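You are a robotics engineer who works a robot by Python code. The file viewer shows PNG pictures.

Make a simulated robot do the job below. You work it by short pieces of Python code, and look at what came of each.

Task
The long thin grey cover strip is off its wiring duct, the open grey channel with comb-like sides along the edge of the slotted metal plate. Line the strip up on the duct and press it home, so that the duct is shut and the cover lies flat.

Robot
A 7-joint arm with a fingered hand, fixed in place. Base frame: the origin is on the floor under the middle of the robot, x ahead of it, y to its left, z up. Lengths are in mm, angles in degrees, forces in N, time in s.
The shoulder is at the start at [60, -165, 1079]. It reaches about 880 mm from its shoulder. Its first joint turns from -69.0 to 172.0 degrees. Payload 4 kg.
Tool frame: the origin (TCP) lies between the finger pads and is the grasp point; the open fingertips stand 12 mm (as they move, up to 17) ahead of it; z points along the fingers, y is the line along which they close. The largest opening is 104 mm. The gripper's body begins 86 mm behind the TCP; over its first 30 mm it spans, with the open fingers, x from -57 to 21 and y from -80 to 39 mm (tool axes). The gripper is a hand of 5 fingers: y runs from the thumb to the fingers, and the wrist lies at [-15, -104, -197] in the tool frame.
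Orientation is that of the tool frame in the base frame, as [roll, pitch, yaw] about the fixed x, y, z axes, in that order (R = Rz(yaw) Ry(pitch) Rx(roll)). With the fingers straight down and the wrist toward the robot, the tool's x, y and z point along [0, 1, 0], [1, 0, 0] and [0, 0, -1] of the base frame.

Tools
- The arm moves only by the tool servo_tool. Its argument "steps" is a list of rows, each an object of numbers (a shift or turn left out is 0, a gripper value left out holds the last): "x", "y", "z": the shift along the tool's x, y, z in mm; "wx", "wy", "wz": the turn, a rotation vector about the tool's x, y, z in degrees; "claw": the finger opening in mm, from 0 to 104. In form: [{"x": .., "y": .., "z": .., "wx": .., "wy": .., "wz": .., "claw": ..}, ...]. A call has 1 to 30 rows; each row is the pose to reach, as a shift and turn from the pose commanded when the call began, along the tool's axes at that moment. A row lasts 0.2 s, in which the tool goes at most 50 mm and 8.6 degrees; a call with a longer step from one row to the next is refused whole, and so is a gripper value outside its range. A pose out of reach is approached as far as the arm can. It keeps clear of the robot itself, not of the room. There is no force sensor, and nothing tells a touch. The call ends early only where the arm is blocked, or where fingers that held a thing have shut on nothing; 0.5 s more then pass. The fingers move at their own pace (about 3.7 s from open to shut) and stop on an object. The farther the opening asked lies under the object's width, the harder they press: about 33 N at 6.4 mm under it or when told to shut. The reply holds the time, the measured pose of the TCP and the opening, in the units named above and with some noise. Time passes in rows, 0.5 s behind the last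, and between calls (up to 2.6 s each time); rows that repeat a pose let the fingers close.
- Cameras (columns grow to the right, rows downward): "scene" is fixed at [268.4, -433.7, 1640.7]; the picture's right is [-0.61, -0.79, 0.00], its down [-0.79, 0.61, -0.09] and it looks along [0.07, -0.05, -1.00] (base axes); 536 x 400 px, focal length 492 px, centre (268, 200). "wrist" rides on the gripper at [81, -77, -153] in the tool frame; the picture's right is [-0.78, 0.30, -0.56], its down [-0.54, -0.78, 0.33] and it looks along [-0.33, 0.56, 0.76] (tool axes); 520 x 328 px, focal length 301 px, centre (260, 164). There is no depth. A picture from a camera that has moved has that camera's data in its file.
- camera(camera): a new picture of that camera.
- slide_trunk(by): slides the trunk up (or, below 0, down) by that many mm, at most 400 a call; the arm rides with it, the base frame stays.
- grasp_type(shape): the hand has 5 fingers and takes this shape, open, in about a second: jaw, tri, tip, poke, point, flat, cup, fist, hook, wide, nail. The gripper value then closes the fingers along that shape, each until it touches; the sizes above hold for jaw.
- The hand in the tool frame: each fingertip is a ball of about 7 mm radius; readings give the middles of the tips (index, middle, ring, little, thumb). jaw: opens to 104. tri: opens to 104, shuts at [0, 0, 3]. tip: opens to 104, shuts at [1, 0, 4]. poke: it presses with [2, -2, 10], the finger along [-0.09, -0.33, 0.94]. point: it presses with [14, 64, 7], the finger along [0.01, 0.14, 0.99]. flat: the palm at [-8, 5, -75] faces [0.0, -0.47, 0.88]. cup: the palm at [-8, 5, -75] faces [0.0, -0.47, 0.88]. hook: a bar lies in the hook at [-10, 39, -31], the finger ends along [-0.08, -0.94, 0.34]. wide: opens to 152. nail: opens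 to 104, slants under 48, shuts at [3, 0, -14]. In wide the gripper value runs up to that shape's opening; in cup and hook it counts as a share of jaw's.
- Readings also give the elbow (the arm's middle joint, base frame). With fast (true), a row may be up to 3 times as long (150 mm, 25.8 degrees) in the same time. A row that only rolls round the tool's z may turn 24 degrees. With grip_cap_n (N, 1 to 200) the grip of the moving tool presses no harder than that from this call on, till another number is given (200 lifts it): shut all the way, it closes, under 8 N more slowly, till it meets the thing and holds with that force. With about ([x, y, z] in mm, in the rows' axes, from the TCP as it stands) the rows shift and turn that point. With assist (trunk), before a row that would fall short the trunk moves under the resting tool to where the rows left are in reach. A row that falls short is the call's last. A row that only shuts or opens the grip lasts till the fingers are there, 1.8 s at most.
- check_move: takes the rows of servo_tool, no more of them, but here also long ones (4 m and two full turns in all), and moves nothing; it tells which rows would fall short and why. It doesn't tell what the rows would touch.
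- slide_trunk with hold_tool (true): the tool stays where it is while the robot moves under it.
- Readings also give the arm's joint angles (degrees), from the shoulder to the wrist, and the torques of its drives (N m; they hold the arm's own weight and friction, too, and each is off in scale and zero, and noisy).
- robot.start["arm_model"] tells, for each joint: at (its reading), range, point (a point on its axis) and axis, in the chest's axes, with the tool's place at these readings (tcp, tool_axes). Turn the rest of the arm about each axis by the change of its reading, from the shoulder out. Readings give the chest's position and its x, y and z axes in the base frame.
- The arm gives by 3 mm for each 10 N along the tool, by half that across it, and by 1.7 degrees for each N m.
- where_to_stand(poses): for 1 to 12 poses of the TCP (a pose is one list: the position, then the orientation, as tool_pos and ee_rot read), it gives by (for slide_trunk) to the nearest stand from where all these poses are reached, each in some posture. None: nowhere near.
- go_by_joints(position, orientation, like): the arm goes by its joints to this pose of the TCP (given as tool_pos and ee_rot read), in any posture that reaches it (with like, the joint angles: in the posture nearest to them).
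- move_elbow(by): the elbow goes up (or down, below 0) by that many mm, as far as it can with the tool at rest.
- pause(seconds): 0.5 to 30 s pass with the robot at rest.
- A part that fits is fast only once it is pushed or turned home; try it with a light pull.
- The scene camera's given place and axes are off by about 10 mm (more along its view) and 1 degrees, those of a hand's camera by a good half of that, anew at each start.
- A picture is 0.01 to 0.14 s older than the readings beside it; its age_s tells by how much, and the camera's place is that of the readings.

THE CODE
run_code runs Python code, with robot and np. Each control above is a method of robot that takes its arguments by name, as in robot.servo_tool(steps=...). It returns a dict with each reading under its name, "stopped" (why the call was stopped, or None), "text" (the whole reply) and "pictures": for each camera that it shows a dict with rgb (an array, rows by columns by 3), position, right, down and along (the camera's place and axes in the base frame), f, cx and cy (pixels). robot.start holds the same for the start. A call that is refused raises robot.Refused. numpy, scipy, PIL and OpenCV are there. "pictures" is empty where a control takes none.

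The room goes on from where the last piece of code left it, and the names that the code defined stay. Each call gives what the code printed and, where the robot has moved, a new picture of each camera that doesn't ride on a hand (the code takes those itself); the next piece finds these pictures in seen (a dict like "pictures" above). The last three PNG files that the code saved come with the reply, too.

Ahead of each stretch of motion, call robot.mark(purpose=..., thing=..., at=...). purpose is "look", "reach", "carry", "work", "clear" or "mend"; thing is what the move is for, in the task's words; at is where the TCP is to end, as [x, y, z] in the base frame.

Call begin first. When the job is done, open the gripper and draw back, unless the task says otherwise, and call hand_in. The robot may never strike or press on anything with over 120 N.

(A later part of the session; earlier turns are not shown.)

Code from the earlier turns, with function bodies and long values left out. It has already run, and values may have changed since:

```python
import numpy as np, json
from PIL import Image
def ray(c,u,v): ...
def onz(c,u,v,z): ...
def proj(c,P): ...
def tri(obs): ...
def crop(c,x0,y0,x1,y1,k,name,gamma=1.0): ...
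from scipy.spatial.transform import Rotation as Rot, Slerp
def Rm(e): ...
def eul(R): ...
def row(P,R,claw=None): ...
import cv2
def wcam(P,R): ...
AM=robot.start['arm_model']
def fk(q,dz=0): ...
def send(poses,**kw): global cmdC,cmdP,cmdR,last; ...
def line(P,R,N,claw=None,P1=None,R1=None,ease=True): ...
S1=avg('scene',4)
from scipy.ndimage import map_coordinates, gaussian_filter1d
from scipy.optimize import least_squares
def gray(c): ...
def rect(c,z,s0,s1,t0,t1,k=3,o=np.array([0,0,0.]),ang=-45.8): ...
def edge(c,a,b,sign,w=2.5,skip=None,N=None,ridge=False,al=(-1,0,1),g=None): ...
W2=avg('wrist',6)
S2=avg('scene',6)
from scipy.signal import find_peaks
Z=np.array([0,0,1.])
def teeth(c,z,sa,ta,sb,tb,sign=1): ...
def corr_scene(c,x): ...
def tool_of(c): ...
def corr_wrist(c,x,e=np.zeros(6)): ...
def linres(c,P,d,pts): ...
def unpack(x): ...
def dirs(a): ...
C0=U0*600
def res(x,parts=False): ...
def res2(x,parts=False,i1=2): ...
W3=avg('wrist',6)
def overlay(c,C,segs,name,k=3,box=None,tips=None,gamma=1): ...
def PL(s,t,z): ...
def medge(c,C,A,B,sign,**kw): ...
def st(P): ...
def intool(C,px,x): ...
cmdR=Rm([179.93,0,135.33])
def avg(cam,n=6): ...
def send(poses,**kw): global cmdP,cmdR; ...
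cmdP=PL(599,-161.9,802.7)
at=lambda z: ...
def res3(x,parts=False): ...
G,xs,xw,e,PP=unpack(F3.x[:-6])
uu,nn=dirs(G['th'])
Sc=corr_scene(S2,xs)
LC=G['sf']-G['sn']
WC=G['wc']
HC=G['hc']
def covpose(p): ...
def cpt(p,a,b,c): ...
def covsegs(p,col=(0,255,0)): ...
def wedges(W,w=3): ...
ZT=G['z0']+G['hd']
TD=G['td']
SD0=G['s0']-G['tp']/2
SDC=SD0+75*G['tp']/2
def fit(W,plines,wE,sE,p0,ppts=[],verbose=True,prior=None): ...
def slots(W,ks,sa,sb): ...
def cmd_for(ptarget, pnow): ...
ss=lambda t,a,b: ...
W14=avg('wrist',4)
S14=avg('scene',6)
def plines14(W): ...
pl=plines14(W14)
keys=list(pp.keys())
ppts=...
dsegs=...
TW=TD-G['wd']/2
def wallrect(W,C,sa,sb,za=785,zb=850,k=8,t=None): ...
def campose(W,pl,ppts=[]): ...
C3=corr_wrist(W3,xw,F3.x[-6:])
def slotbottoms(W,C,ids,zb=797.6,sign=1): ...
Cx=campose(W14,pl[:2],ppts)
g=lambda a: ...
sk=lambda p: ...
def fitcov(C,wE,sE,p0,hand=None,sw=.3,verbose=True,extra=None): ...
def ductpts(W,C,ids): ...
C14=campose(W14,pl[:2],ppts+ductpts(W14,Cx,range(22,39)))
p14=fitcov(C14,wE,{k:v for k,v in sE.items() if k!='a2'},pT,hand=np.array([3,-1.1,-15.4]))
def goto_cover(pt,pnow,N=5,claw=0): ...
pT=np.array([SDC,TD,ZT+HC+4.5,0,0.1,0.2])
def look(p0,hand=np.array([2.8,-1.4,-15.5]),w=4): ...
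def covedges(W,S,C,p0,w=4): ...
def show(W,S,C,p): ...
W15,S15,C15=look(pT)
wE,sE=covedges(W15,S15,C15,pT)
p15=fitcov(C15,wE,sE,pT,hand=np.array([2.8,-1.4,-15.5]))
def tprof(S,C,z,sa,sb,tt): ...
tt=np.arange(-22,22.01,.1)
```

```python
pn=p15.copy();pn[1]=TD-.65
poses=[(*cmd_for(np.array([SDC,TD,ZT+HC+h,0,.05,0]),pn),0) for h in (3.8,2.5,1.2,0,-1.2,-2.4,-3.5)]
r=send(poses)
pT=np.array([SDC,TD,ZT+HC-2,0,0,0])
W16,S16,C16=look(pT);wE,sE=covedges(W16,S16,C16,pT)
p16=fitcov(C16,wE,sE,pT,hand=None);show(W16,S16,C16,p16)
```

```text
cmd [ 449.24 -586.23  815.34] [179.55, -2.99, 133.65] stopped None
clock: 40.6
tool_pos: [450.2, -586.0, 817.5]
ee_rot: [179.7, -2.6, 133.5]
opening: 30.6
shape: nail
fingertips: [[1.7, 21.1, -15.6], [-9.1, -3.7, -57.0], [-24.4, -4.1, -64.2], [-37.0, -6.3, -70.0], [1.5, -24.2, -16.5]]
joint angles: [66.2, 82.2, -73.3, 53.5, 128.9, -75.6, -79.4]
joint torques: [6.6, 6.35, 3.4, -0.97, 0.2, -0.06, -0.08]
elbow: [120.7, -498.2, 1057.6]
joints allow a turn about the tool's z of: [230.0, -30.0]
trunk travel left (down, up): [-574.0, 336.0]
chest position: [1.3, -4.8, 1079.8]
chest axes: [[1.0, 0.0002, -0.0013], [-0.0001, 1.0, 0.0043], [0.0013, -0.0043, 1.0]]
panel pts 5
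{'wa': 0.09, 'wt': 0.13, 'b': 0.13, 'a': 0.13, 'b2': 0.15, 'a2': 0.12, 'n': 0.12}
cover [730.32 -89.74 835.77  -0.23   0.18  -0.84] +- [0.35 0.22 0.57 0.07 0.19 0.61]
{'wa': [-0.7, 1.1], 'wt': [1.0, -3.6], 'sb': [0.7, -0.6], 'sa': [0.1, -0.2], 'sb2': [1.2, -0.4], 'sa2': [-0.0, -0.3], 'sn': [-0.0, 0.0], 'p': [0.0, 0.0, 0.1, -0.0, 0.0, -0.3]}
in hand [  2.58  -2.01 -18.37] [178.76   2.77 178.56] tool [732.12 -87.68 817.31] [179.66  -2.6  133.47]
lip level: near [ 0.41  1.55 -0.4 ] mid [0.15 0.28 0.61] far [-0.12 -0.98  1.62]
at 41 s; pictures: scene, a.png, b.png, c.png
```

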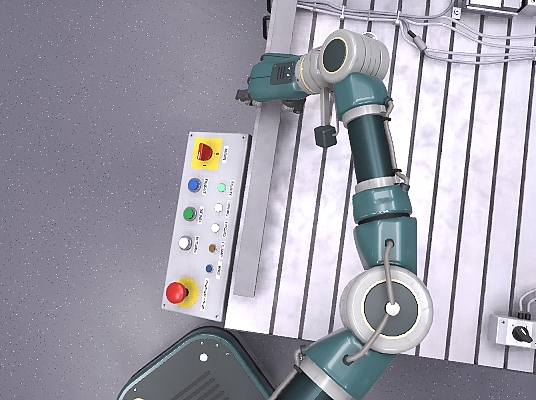

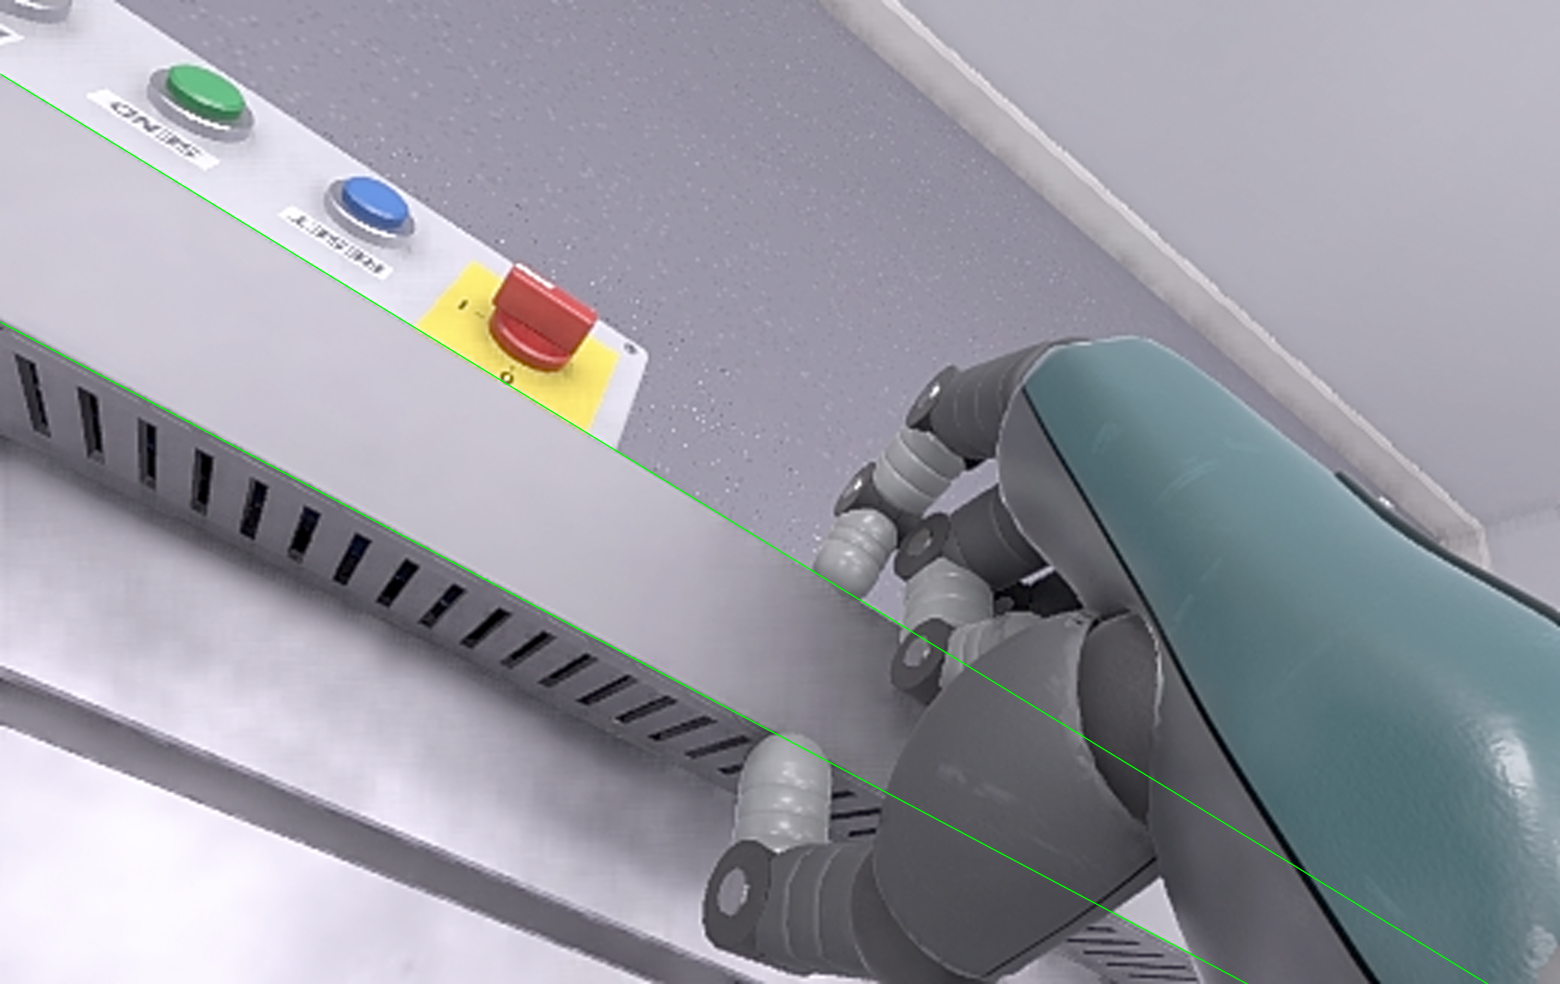

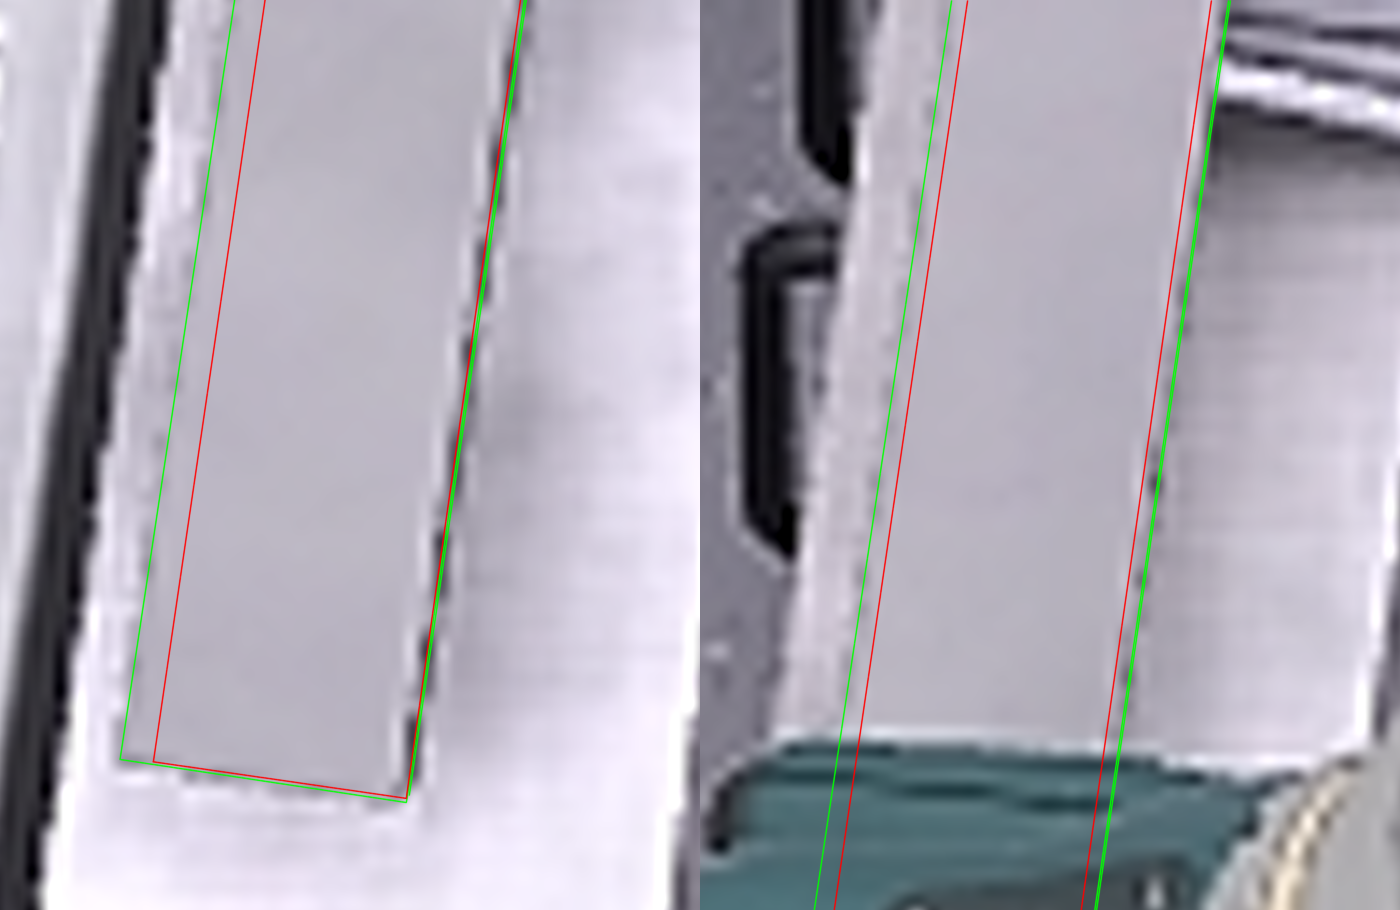

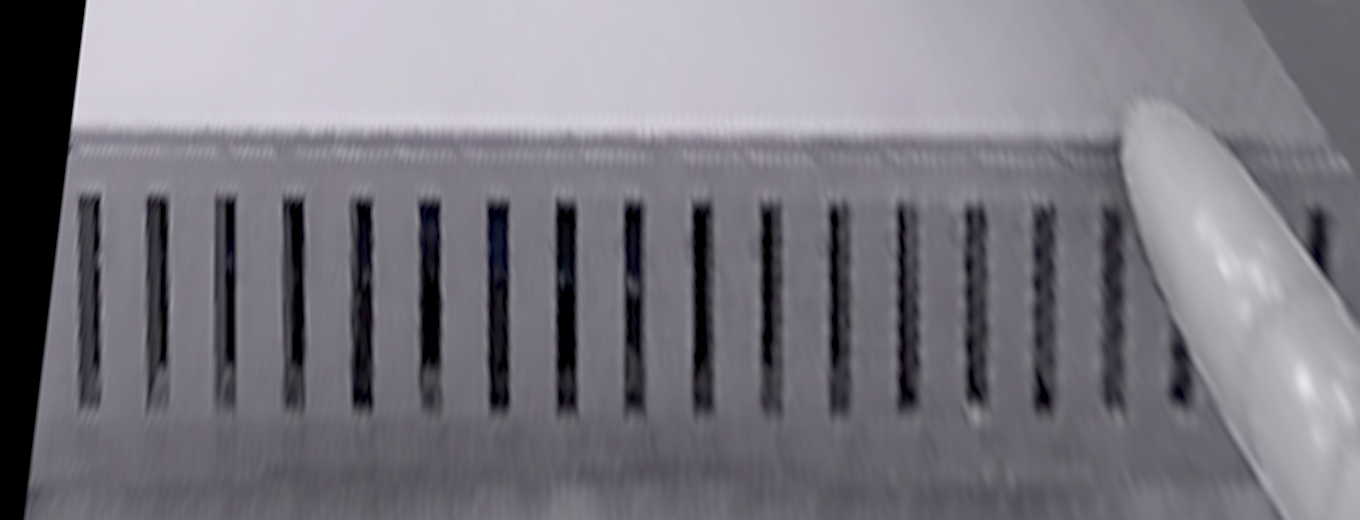

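```python
r=send([(cmdP+Z*d,cmdR,0) for d in (1.5,3.3,4.8)])
pT=np.array([SDC,TD,ZT+HC+1.5,0,0,0])
W17,S17,C17=look(pT);wE,sE=covedges(W17,S17,C17,pT)
p17=fitcov(C17,wE,sE,pT,hand=None);show(W17,S17,C17,p17)
def latoff(S,z,rng=((415,500),(500,585),(585,660),(660,710),(845,895))):
    o=[]
    for sa,sb in rng:
        sv,I=tprof(S,Sc,z,sa,sb,TD+tt);d=gaussian_filter1d(I.mean(0),8,order=2);l=(tt<-13)&(tt>-20.5);rr=(tt>13)&(tt<20.5)
        a,b=tt[l][d[l].argmax()],tt[rr][d[rr].argmax()];o.append(((sa+sb)/2,a,b,(a+b)/2))
    print(np.array(o).T)
latoff(S17,p17[2])
```

```text
cmd [ 449.24 -586.23  820.14] [179.55, -2.99, 133.65] stopped None
clock: 41.6
tool_pos: [448.8, -585.9, 818.8]
ee_rot: [179.9, -2.7, 133.5]
opening: 30.4
shape: nail
fingertips: [[2.0, 21.2, -13.8], [-9.1, -3.7, -57.0], [-24.4, -4.1, -64.2], [-37.0, -6.3, -70.0], [1.0, -23.8, -14.5]]
joint angles: [66.4, 82.5, -73.2, 53.9, 128.6, -75.8, -78.9]
joint torques: [8.75, 7.5, 5.35, 0.06, 0.87, 0.21, -0.02]
elbow: [119.6, -499.8, 1060.4]
joints allow a turn about the tool's z of: [230.0, -30.0]
trunk travel left (down, up): [-574.0, 336.0]
chest position: [2.8, -4.8, 1078.0]
chest axes: [[1.0, -0.0002, -0.0016], [0.0002, 1.0, 0.0049], [0.0016, -0.0049, 1.0]]
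panel pts 5
{'wa': 0.08, 'wt': 0.05, 'b': 0.13, 'a': 0.13, 'b2': 0.1, 'a2': 0.13, 'n': 0.12}
cover [729.8  -90.77 836.04  -0.13   0.11  -1.28] +- [0.35 0.23 0.5  0.06 0.15 0.45]
{'wa': [-0.2, 0.2], 'wt': [0.2, -0.3], 'sb': [0.7, -0.5], 'sa': [0.1, 0.2], 'sb2': [1.3, -0.6], 'sa2': [-0.8, 0.0], 'sn': [-0.0, 0.0], 'p': [-0.0, -0.0, -0.0, -0.0, 0.0, -0.4]}
in hand [  2.61  -1.99 -16.99] [178.42   2.85 178.48] tool [731.66 -88.76 818.95] [179.78  -2.75 133.48]
lip level: near [-0.11 -0.07  0.26] mid [-0.38 -0.8   0.89] far [-0.64 -1.53  1.52]
[[457.5  542.5  622.5  685.   870.  ]
 [-16.6  -16.8  -17.3  -17.6  -17.7 ]
 [ 16.8   16.4   16.4   16.4   16.1 ]
 [  0.1   -0.2   -0.45  -0.6   -0.8 ]]
at 42 s; pictures: scene, a.png, b.png, c.png
```

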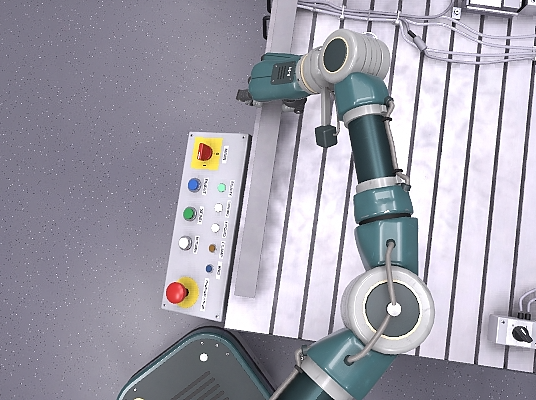

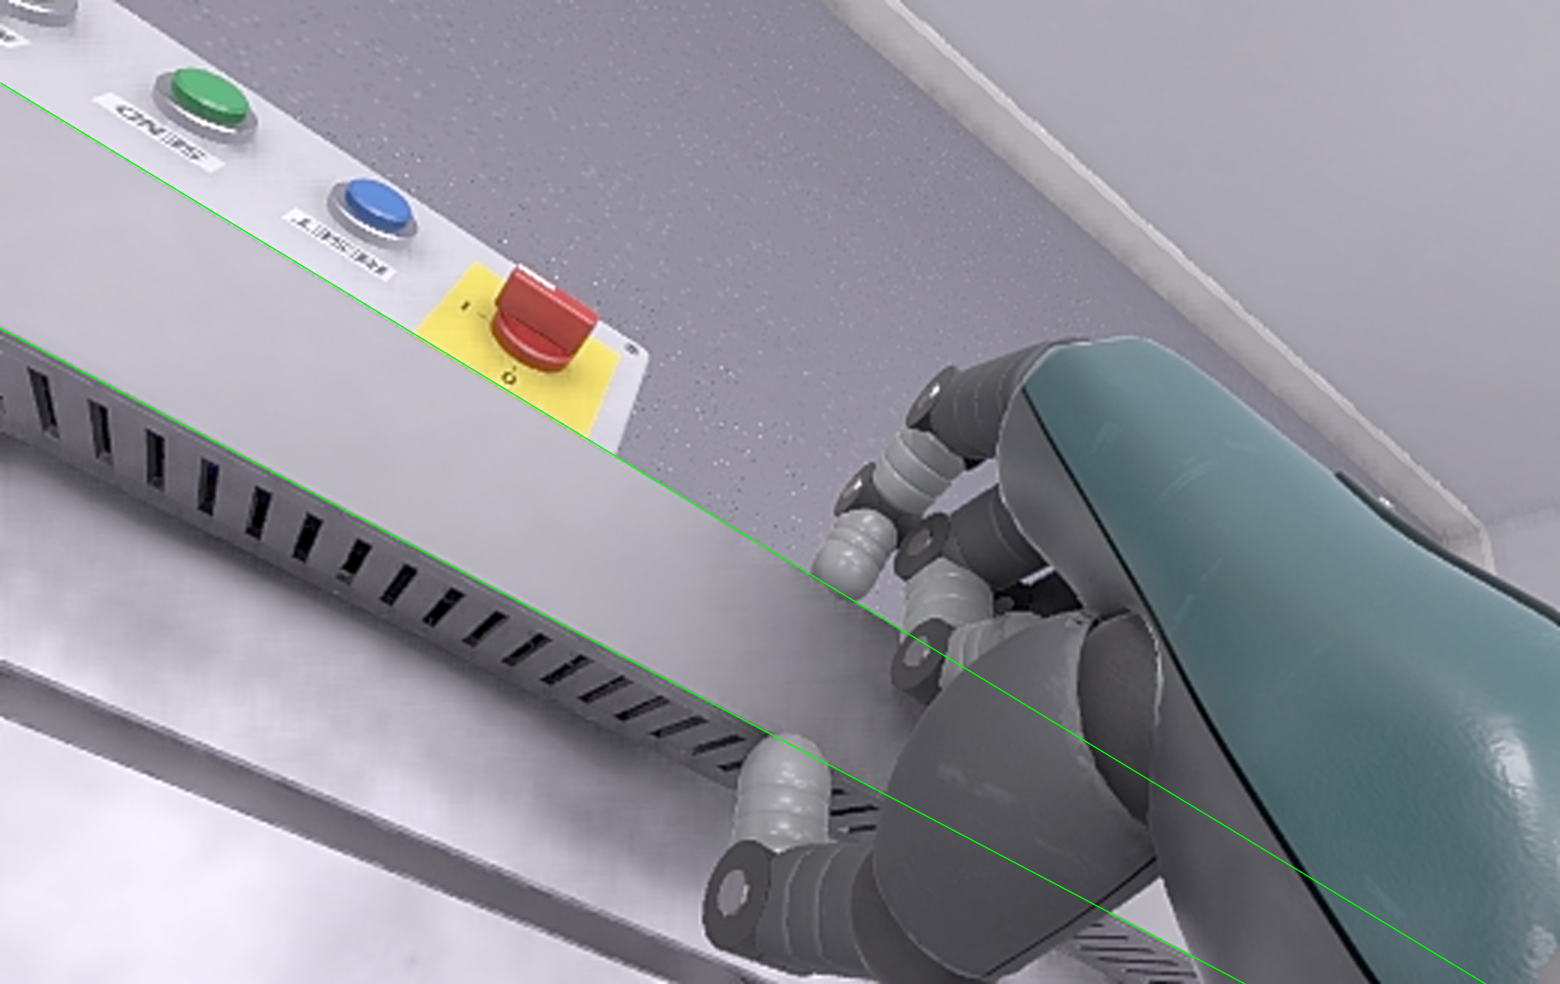

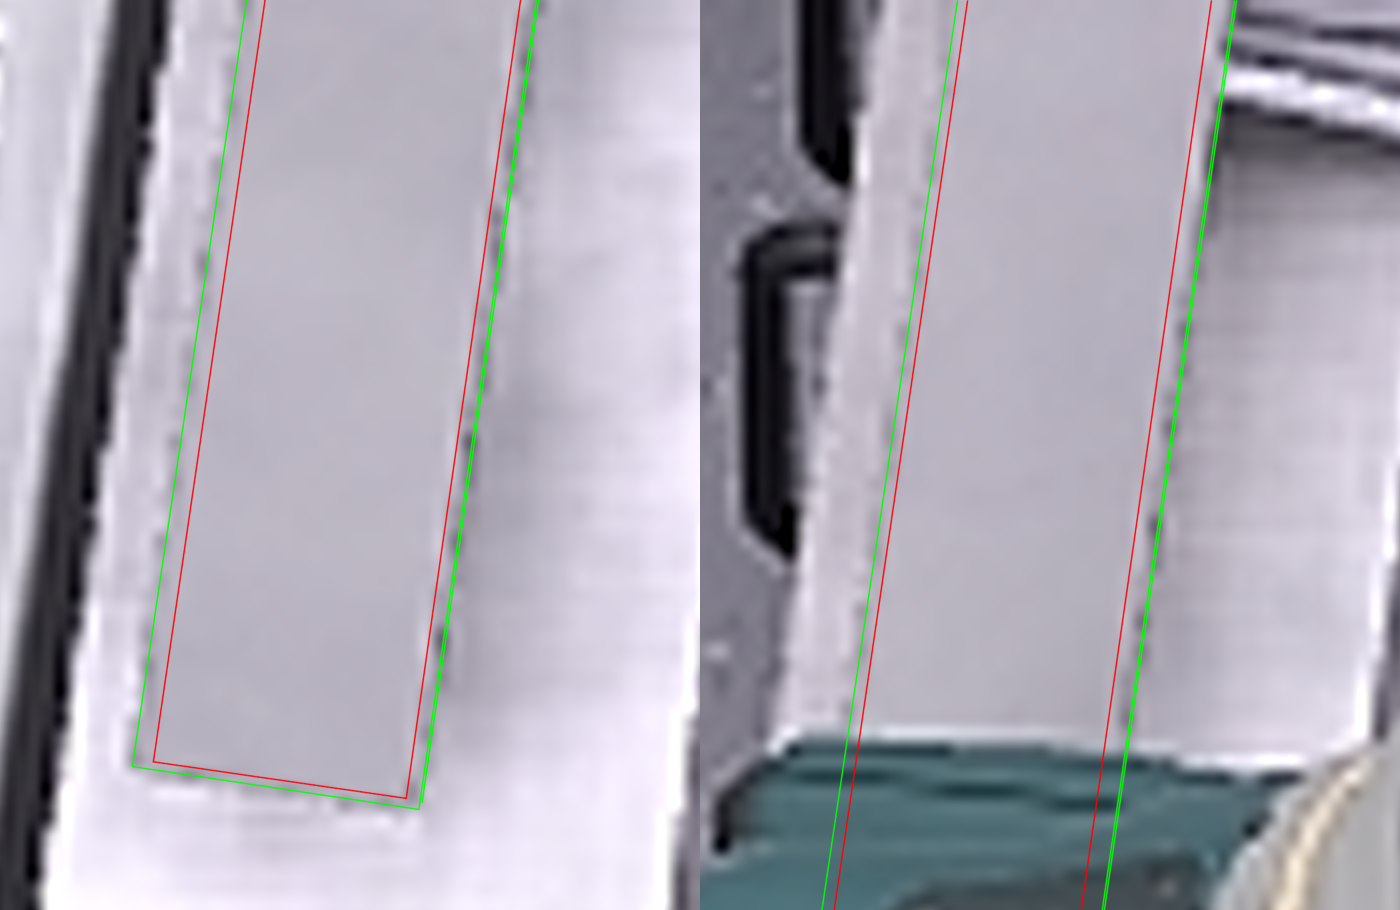

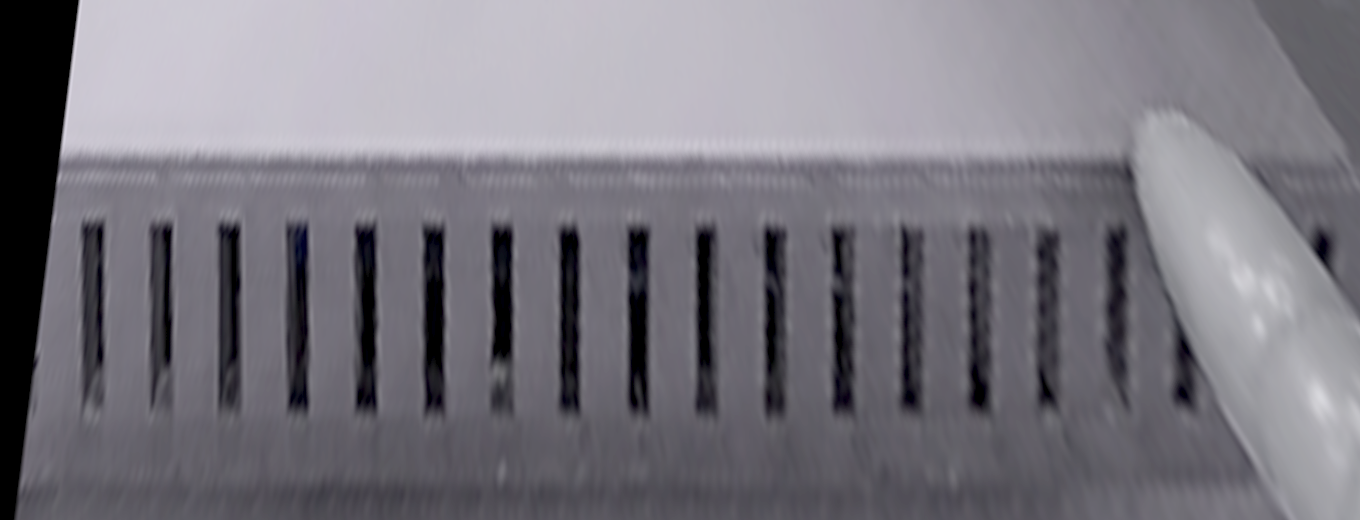

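```python
pn=p17+np.array([0,.3,.8,.05,0,.3])
def lipp(roll,t,h): return np.array([SDC,TD+t-HC*np.sin(np.radians(roll)),ZT+h+HC*np.cos(np.radians(roll)),0,0,roll])
seq=[(1.5,-1.0,1.9),(4,-1.6,1.6),(5,-1.7,.4),(5,-1.5,-.4),(5,-.6,-.5),(5,.3,-.5),(5,1,-.6),(4,1,-1.5),(3,1,-2.5),(2,.8,-3.5),(1,.4,-4.6),(0,0,-5.8)]
robot.mark(purpose='carry',thing='grey cover strip',at=[449,-586,813])
r=send([(*cmd_for(lipp(*q),pn),0) for q in seq])
pT=np.array([SDC,TD,ZT+HC-3.5,0,0,0])
W18,S18,C18=look(pT);wE,sE=covedges(W18,S18,C18,pT)
p18=fitcov(C18,wE,sE,pT,hand=None);show(W18,S18,C18,p18);latoff(S18,p18[2])
```

```text
cmd [ 449.93 -586.04  812.68] [178.57, -3.13, 133.78] stopped None
clock: 44.2
tool_pos: [451.3, -586.8, 816.8]
ee_rot: [178.3, -2.9, 133.5]
opening: 30.6
shape: nail
fingertips: [[3.5, 20.2, -15.5], [-9.1, -3.7, -57.0], [-24.4, -4.1, -64.2], [-37.0, -6.3, -70.0], [3.0, -24.4, -14.9]]
joint angles: [65.1, 81.8, -72.6, 52.2, 130.6, -75.8, -80.6]
joint torques: [8.03, 5.73, 3.78, -0.17, 0.48, 0.57, -0.04]
elbow: [124.2, -498.2, 1057.6]
joints allow a turn about the tool's z of: [230.0, -30.0]
trunk travel left (down, up): [-574.0, 336.0]
chest position: [1.0, -4.5, 1079.1]
chest axes: [[1.0, 0.0001, -0.0007], [-0.0001, 1.0, 0.0042], [0.0007, -0.0042, 1.0]]
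panel pts 5
{'wa': 0.09, 'wt': 0.05, 'b': 0.13, 'a': 0.11, 'b2': 0.13, 'a2': 0.13, 'n': 0.13}
cover [729.51 -90.26 832.83  -0.02   0.22  -1.21] +- [0.35 0.23 0.47 0.06 0.14 0.42]
{'wa': [-0.1, 0.2], 'wt': [0.1, -0.2], 'sb': [0.8, -0.6], 'sa': [0.1, 0.3], 'sb2': [1.0, -0.3], 'sa2': [-0.6, -0.3], 'sn': [0.1, -0.1], 'p': [-0.0, -0.0, 0.1, -0.0, 0.0, -0.4]}
in hand [  3.68  -2.76 -16.49] [176.91   2.96 178.29] tool [732.48 -87.07 816.28] [178.2   -2.8  133.48]
lip level: near [-0.39 -0.18 -3.52] mid [-0.66 -0.29 -2.32] far [-0.92 -0.4  -1.12]
[[457.5  542.5  622.5  685.   870.  ]
 [-16.7  -16.7  -17.   -17.2  -16.9 ]
 [ 16.7   16.5   16.6   16.9   16.9 ]
 [  0.    -0.1   -0.2   -0.15   0.  ]]
at 44 s; pictures: scene, a.png, b.png, c.png
```

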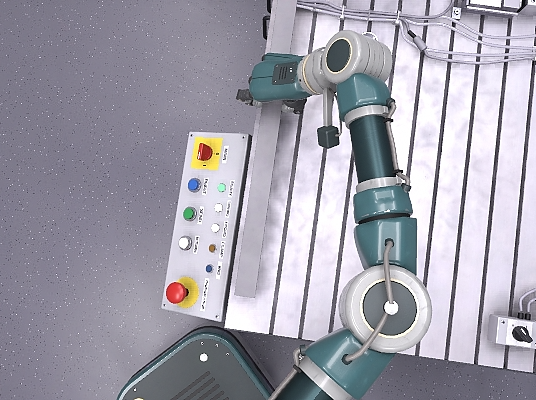

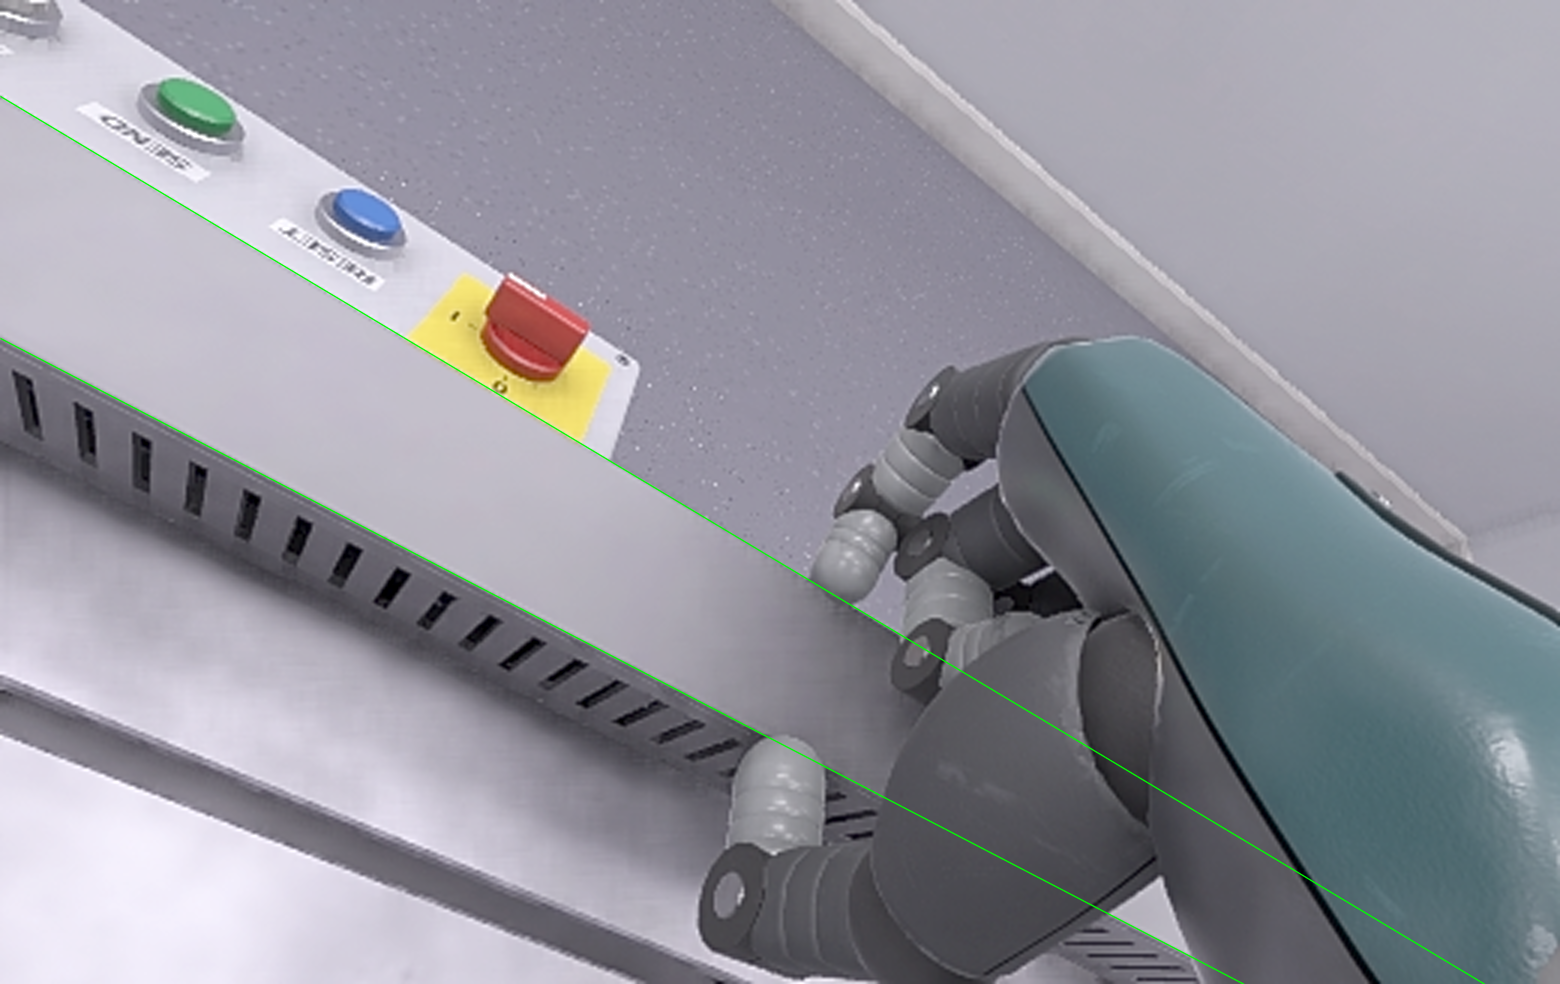

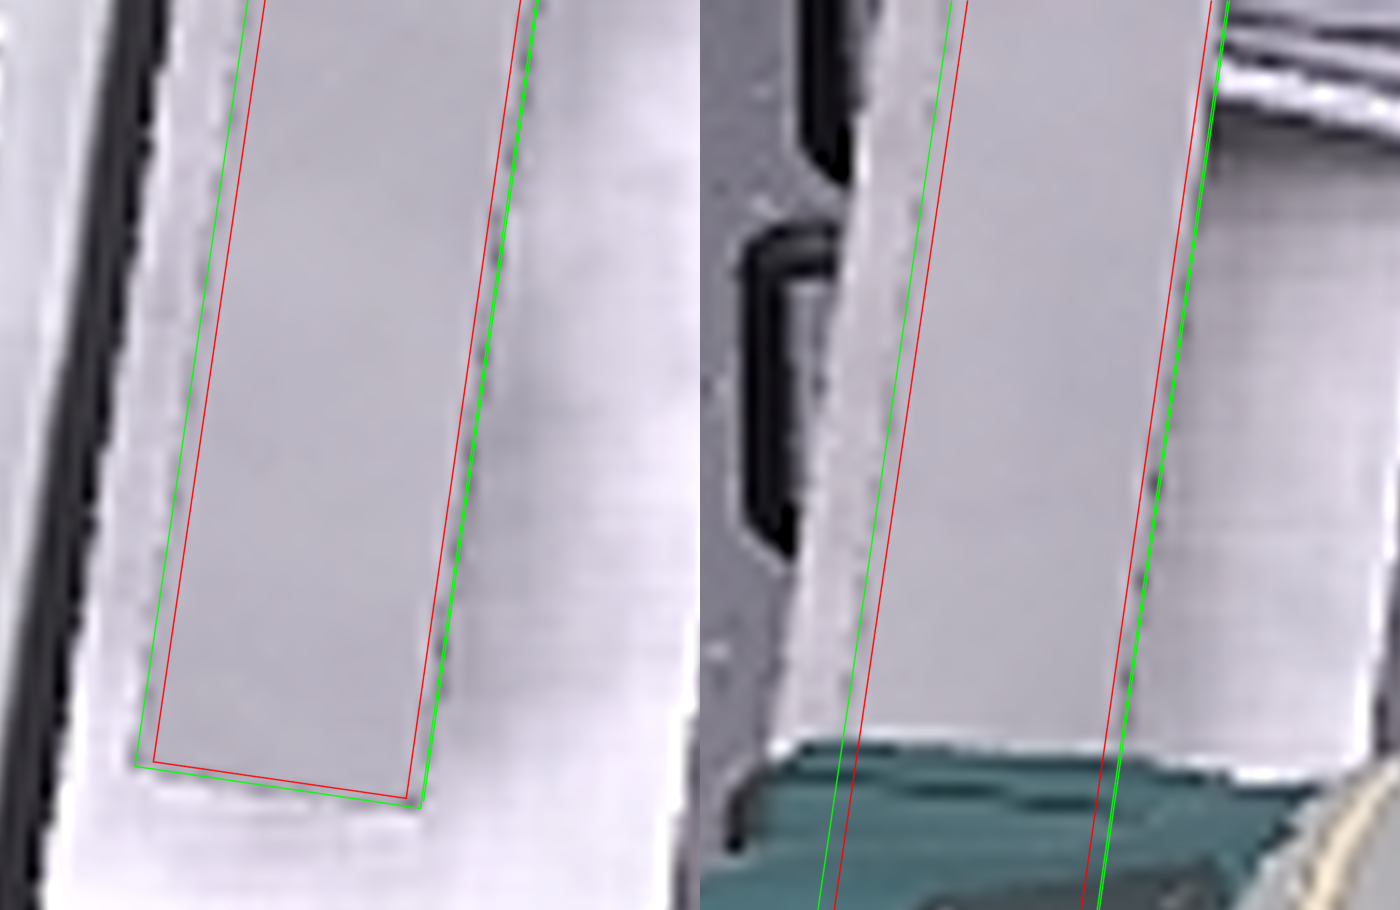

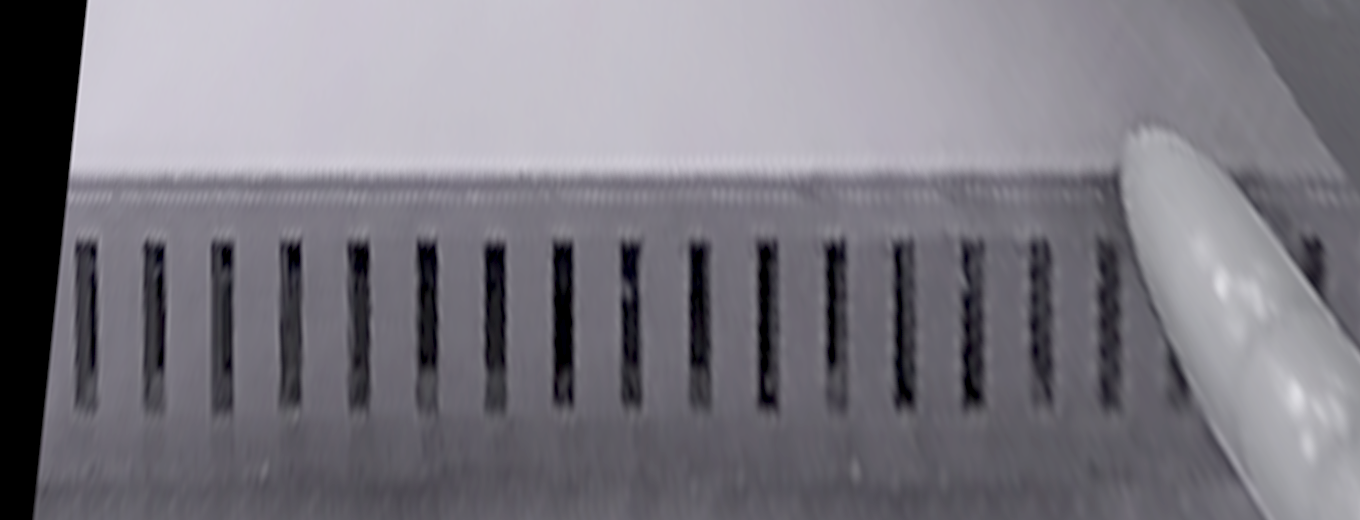

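```python
fd=np.array([-.09,-.33,.94]);fd/=np.linalg.norm(fd);ptip=np.array([2,-2,10.])-7*fd  # ball centre
def pokeR(yaw,frac=1.):
    ax=np.cross(fd,[0,0,1.]);ax=ax/np.linalg.norm(ax)*np.arccos(fd[2])*frac
    return Rm([180,0,yaw])@Rot.from_rotvec(ax).as_matrix()
def pokeP(s,zsurf,R,t=None): return PL(s,TD if t is None else t,zsurf+7)-R@ptip
def jac(q,pt):
    P,R,_=fk(q);loc=R.T@(pt-P);J=[]
    for i in range(7):
        d=np.zeros(7);d[i]=.01;P2,R2,_=fk(np.array(q)+d);J.append((P2+R2@loc-P-R@loc)/np.radians(.01)/1000)
    return np.array(J)
def ik(P,R,qs):
    def f(q):
        p,r_,_=fk(q);return np.r_[p-P,200*Rot.from_matrix(r_@R.T).as_rotvec(),.03*(q-qs)]
    rg=np.array(AM['range']);F=least_squares(f,np.clip(qs,rg[:,0]+1,rg[:,1]-1),bounds=(rg[:,0],rg[:,1]));return F.x,np.linalg.norm(F.fun[:6])
qn=np.array(last['joint angles']);J=jac(qn,fk(qn)[0]+Z*15)
print('Jz',J[:,2],'force now',np.linalg.lstsq(J,np.array(last['joint torques'])-W17['r']['joint torques'],rcond=None)[0])
for yaw,fr in ((135,1),(135,.7),(120,1),(105,1)):
    R=pokeR(yaw,fr);print('yaw',yaw,fr,R@fd,eul(R))
    for s_ in (SDC,480,850,950):
        q,er=ik(pokeP(s_,820,R),R,qn);print('  ',round(s_),q.round(0),round(er,1),jac(q,fk(q)[0])[:,2])
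    print(robot.check_move(steps=[row(cmdP+Z*25,cmdR),row(pokeP(SDC,852,R),R),row(pokeP(SDC,805,R),R)])['text'].split('\n')[0])
```

```text
Jz [ 0.39  0.18  0.33  0.    0.11 -0.    0.01] force now [ 2.84 -0.69 -4.95]
yaw 135 1 [ 0.  0. -1.] [160.66  -5.16 135.88]
   730 [ 58.  77. -67.  35. 150. -87. -94.] 0.0 [ 0.39  0.22  0.3   0.01  0.16 -0.04  0.02]
   480 [  77.  122. -102.  109.  154.  -55.  -92.] 0.0 [ 0.21  0.06  0.31  0.06  0.14 -0.03  0.02]
   850 [  73.   62.  -66.    7.  134.  -86. -100.] 63.5 [ 0.45  0.14  0.19  0.07  0.15 -0.02  0.01]
   950 [  75.   60.  -65.    7.  131.  -71. -101.] 128.0 [0.5  0.13 0.19 0.09 0.15 0.01 0.  ]
every row is in reach
yaw 135 0.7 [-0.05 -0.09 -0.99] [166.48  -3.65 135.43]
   730 [ 61.  80. -70.  42. 144. -82. -91.] 0.0 [ 0.39  0.21  0.32  0.    0.15 -0.03  0.01]
   480 [ 74. 122. -98. 113. 147. -52. -86.] 0.0 [ 0.21  0.07  0.31  0.05  0.13 -0.01  0.01]
   850 [  76.   61.  -69.    7.  129.  -85. -100.] 56.5 [ 0.45  0.11  0.18  0.06  0.14 -0.01  0.01]
   950 [  77.   59.  -67.    7.  126.  -71. -101.] 121.6 [0.5  0.11 0.18 0.09 0.13 0.02 0.  ]
every row is in reach
yaw 120 1 [ 0.  0. -1.] [160.66  -5.16 120.88]
   730 [ 58.  89. -79.  56. 162. -64. -88.] 0.0 [ 0.39  0.22  0.38 -0.03  0.15 -0.02  0.02]
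   480 [  80.  129. -105.  117.  150.  -42.  -82.] 0.0 [ 0.21  0.04  0.32  0.08  0.12 -0.01  0.02]
   850 [ 71.  63. -64.   7. 136. -80. -92.] 35.8 [ 0.46  0.16  0.2   0.08  0.16 -0.01  0.01]
   950 [ 73.  60. -67.   7. 137. -65. -92.] 100.6 [0.51 0.15 0.19 0.08 0.15 0.02 0.01]
every row is in reach
yaw 105 1 [ 0.  0. -1.] [160.66  -5.16 105.88]
   730 [ 64.  97. -88.  72. 163. -43. -79.] 0.0 [ 0.39  0.18  0.43 -0.04  0.13  0.    0.02]
   480 [  79.  135. -107.  125.  146.  -26.  -72.] 0.0 [0.21 0.05 0.32 0.09 0.09 0.02 0.02]
   850 [ 70.  63. -64.   7. 139. -73. -83.] 6.9 [ 0.47  0.17  0.2   0.07  0.16 -0.01  0.02]
   950 [ 72.  60. -65.   7. 137. -58. -83.] 72.4 [0.52 0.17 0.19 0.09 0.15 0.03 0.01]
every row is in reach
at 44 s; pictures: scene
```

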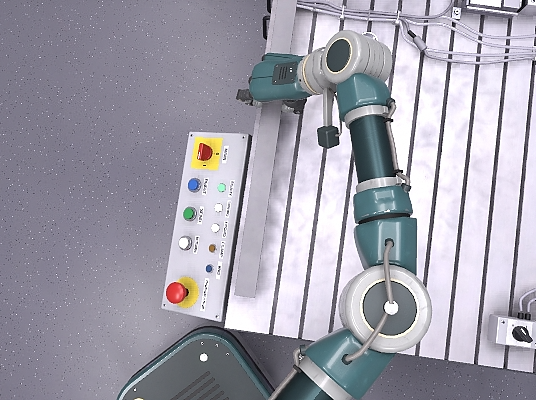

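```python
Rp=pokeR(127,.9);Ph=pokeP(SDC,851,Rp)
robot.mark(purpose='reach',thing='grey cover strip',at=[float(v) for v in pokeP(SDC,833,Rp)])
poses=[(cmdP.copy(),cmdR.copy(),46),(cmdP+Z*8,cmdR.copy(),46),(cmdP+Z*17,cmdR.copy(),46)]
ln=line(Ph,Rp,6,claw=46,P1=cmdP+Z*17);z1=cmdP[2]+17
for i,p in enumerate(ln): p[0][2]=z1+(Ph[2]-z1)*(1-(1-(i+1)/6)**2)
r=send(poses+ln)
if not r['stopped']:
    r=last=robot.grasp_type(shape='poke');print(r['text'])
W19=avg('wrist',4);S19=avg('scene',6);W19['r']=r
pT=np.array([SDC-.6,TD,832.8,0,0,0])
overlay(W19,corr_wrist(W19,xw),covsegs(pT)[:2],'a.png',tips=r['fingertips'],gamma=.8);latoff(S19,832.8)
```

```text
cmd [ 447.67 -588.97  860.95] [162.6, -4.66, 127.71] stopped None
clock: 47.3
tool_pos: [448.1, -589.6, 861.7]
ee_rot: [162.6, -4.7, 127.7]
opening: 46.0
shape: nail
fingertips: [[0.8, 30.6, -14.6], [-9.3, -4.4, -46.8], [-24.7, -7.0, -55.3], [-35.0, -7.6, -62.2], [1.6, -30.6, -14.6]]
joint angles: [60.2, 87.6, -70.5, 52.9, 150.7, -73.6, -83.8]
joint torques: [7.23, 8.65, 5.36, -0.67, 0.88, 0.04, 0.0]
elbow: [92.9, -502.7, 1067.6]
joints allow a turn about the tool's z of: [220.0, -30.0]
trunk travel left (down, up): [-574.0, 336.0]
chest position: [0.7, -5.2, 1078.2]
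chest axes: [[1.0, 0.0, -0.0012], [0.0, 1.0, 0.0049], [0.0012, -0.0049, 1.0]]
clock: 48.9
tool_pos: [448.3, -589.5, 861.7]
ee_rot: [162.6, -4.6, 127.8]
opening: 0.0
shape: poke
fingertips: [[1.9, 5.2, 3.5], [-9.6, -4.4, -40.8], [-25.2, -7.1, -51.4], [-38.9, -9.0, -56.6], [11.7, 1.1, -39.0]]
joint angles: [60.3, 87.6, -70.5, 52.9, 150.6, -73.6, -83.9]
joint torques: [6.83, 9.0, 5.17, -0.54, 0.96, 0.17, -0.01]
elbow: [92.9, -502.7, 1067.6]
trunk travel left (down, up): [-574.0, 336.0]
chest position: [0.7, -5.2, 1078.2]
chest axes: [[1.0, 0.0, -0.0012], [0.0, 1.0, 0.005], [0.0012, -0.005, 1.0]]
[[457.5  542.5  622.5  685.   870.  ]
 [-17.   -16.9  -17.1  -17.3  -17.2 ]
 [ 16.4   16.3   16.4   16.3   16.6 ]
 [ -0.3   -0.3   -0.35  -0.5   -0.3 ]]
at 49 s; pictures: scene, a.png
```

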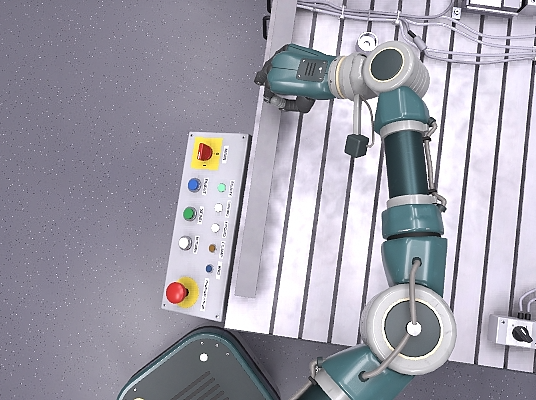

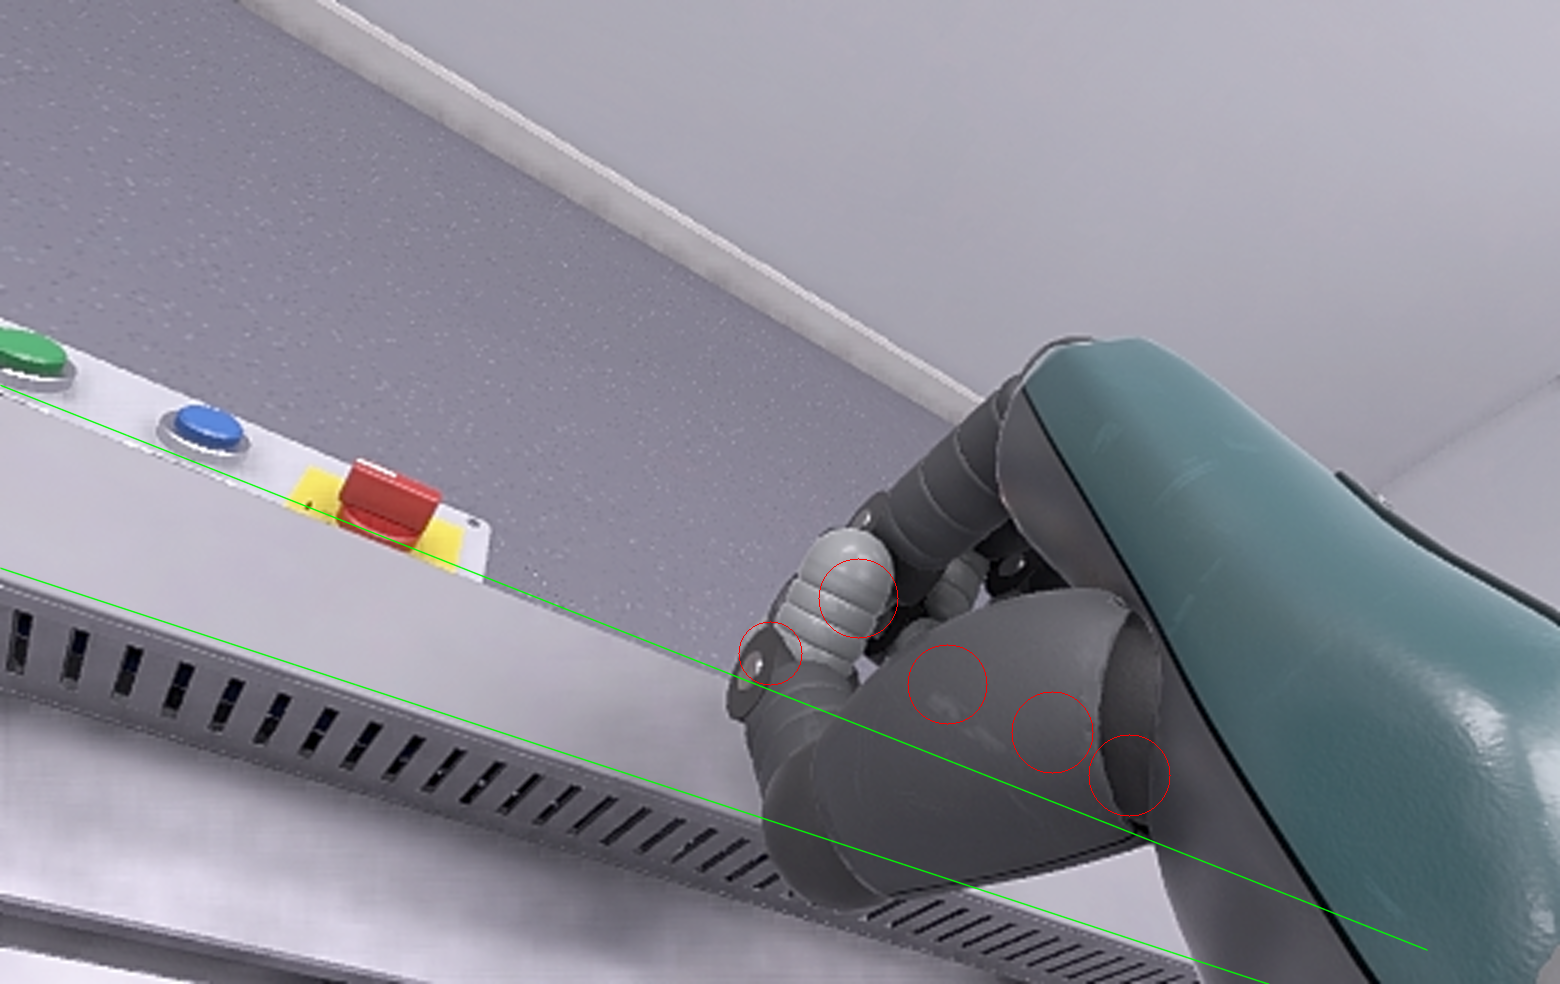

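```python
cm_=robot.check_move(steps=[dict(x=0.)]);ft=cm_['fingertips at the last pose, as now bent (base frame)'];print([st(p) for p in ft],TD)
def look2(hint=None):
    W=avg('wrist',5);W['r']=last;C=corr_wrist(W,xw)
    ids=[i for i in range(1,75) if (lambda q:8<q[0]<235 and 5<q[1]<320)(proj(C,PL(SD0+i*G['tp'],TW,805)))]
    pts=[]
    for k,q in (hint or {}).items(): pts.append((PP[keys.index(k)],np.array(q)/3))
    sv=[s for s in range(360,1000,5) if (lambda q:6<q[0]<235 and 5<q[1]<320)(proj(C,PL(s,G['t1']-3.8,G['z0'])))]
    pl=slots(W,(1,),(sv[0],),(sv[-1],)) if len(sv)>2 else []
    C=campose(W,pl,pts)
    for it in range(3): C=campose(W,pl,pts+ductpts(W,C,ids))
    return W,C,ids
def height(W,C,ids,toff=0.):
    sa,sb=SD0+ids[0]*G['tp'],SD0+ids[-1]*G['tp']
    def ont(q,t): p,d=ray(C,*q);return st(p+d*(t-st(p)[1])/(d@nn))
    for nm,t in (('near top edge',TD+toff-WC/2),('far top edge',TD+toff+WC/2)):
        v=medge(W,C,PL(sa,t,831),PL(sb,t,831),-1,w=5);print(nm,ont(v[0],t)[[0,2]],ont(v[1],t)[[0,2]],round(v[2],2))
    g=gray(W);o=[]
    for i,ds,zb,q in slotbottoms(W,C,ids):
        zz=np.arange(812,828,.05);qq=proj(C,np.array([PL(SD0+i*G['tp']+ds,TW,z) for z in zz]))
        j=np.argmax(gaussian_filter1d(map_coordinates(g,[qq[:,1]-.5,qq[:,0]-.5],order=1),8,order=1));o.append((SD0+i*G['tp'],zb,ont(qq[j],TD+toff-WC/2)[2]-zb+798.8-ZT))
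    o=np.array(o);print('slot bottoms',np.median(o[:,1]).round(2),'lip below teeth tops',o[:,2].round(1),np.median(o[:,2]).round(2))
W19,C19,ids=look2(dict(blue=(209,425),scr1=(474,523),y1=(309,468),y2=(464,529)));print(st(C19['P']),eul(C19['R']))
height(W19,C19,ids,-.3)
print('before release');height(W18,C18,list(range(22,37)),-.15)
print('on the teeth');height(W17,C17,list(range(22,37)),-.55)
Image.fromarray((255*(wallrect(W19,C19,580,900,k=5)/255.)**.6).astype(np.uint8)).save('a.png')
```

```text
[array([732.44, -85.24, 860.  ]), array([ 743.71, -109.3 ,  899.  ]), array([ 759.25, -116.41,  906.  ]), array([ 773.38, -122.09,  910.  ]), array([ 724.63, -101.49,  900.  ])] -90.13886353087752
[732.77 -90.8  861.1 ] [162.54  -4.78 127.7 ]
near top edge [615.42 832.03] [742.45 832.1 ] 0.05
far top edge [615.41 831.81] [741.56 834.68] 1.12
slot bottoms 798.85 lip below teeth tops [-2.7 -3.5 -2.8 -3.1 -3.1 -2.9 -3.  -3.5 -3.3 -2.9 -3.3 -2.7 -3.5 -2.6
 -5.  -3.4] -3.14
before release
near top edge [598.86 832.86] [716.57 833.25] 0.05
far top edge [598.63 832.09] [716.97 832.45] 0.11
slot bottoms 798.85 lip below teeth tops [-2.  -2.4 -1.9 -2.7 -2.4 -1.9 -2.2 -2.8 -2.6 -2.6 -2.5 -2.3 -2.6 -2.9
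 -2.6] -2.49
on the teeth
near top edge [599.87 836.64] [715.37 836.37] 0.06
far top edge [599.5  835.61] [715.93 835.63] 0.09
slot bottoms 798.5 lip below teeth tops [0.7 1.2 1.3 1.3 1.4 1.5 1.1 1.3 1.6 1.4 1.3 1.1 0.9 1.1 0.3] 1.25
at 49 s; pictures: scene, a.png
```

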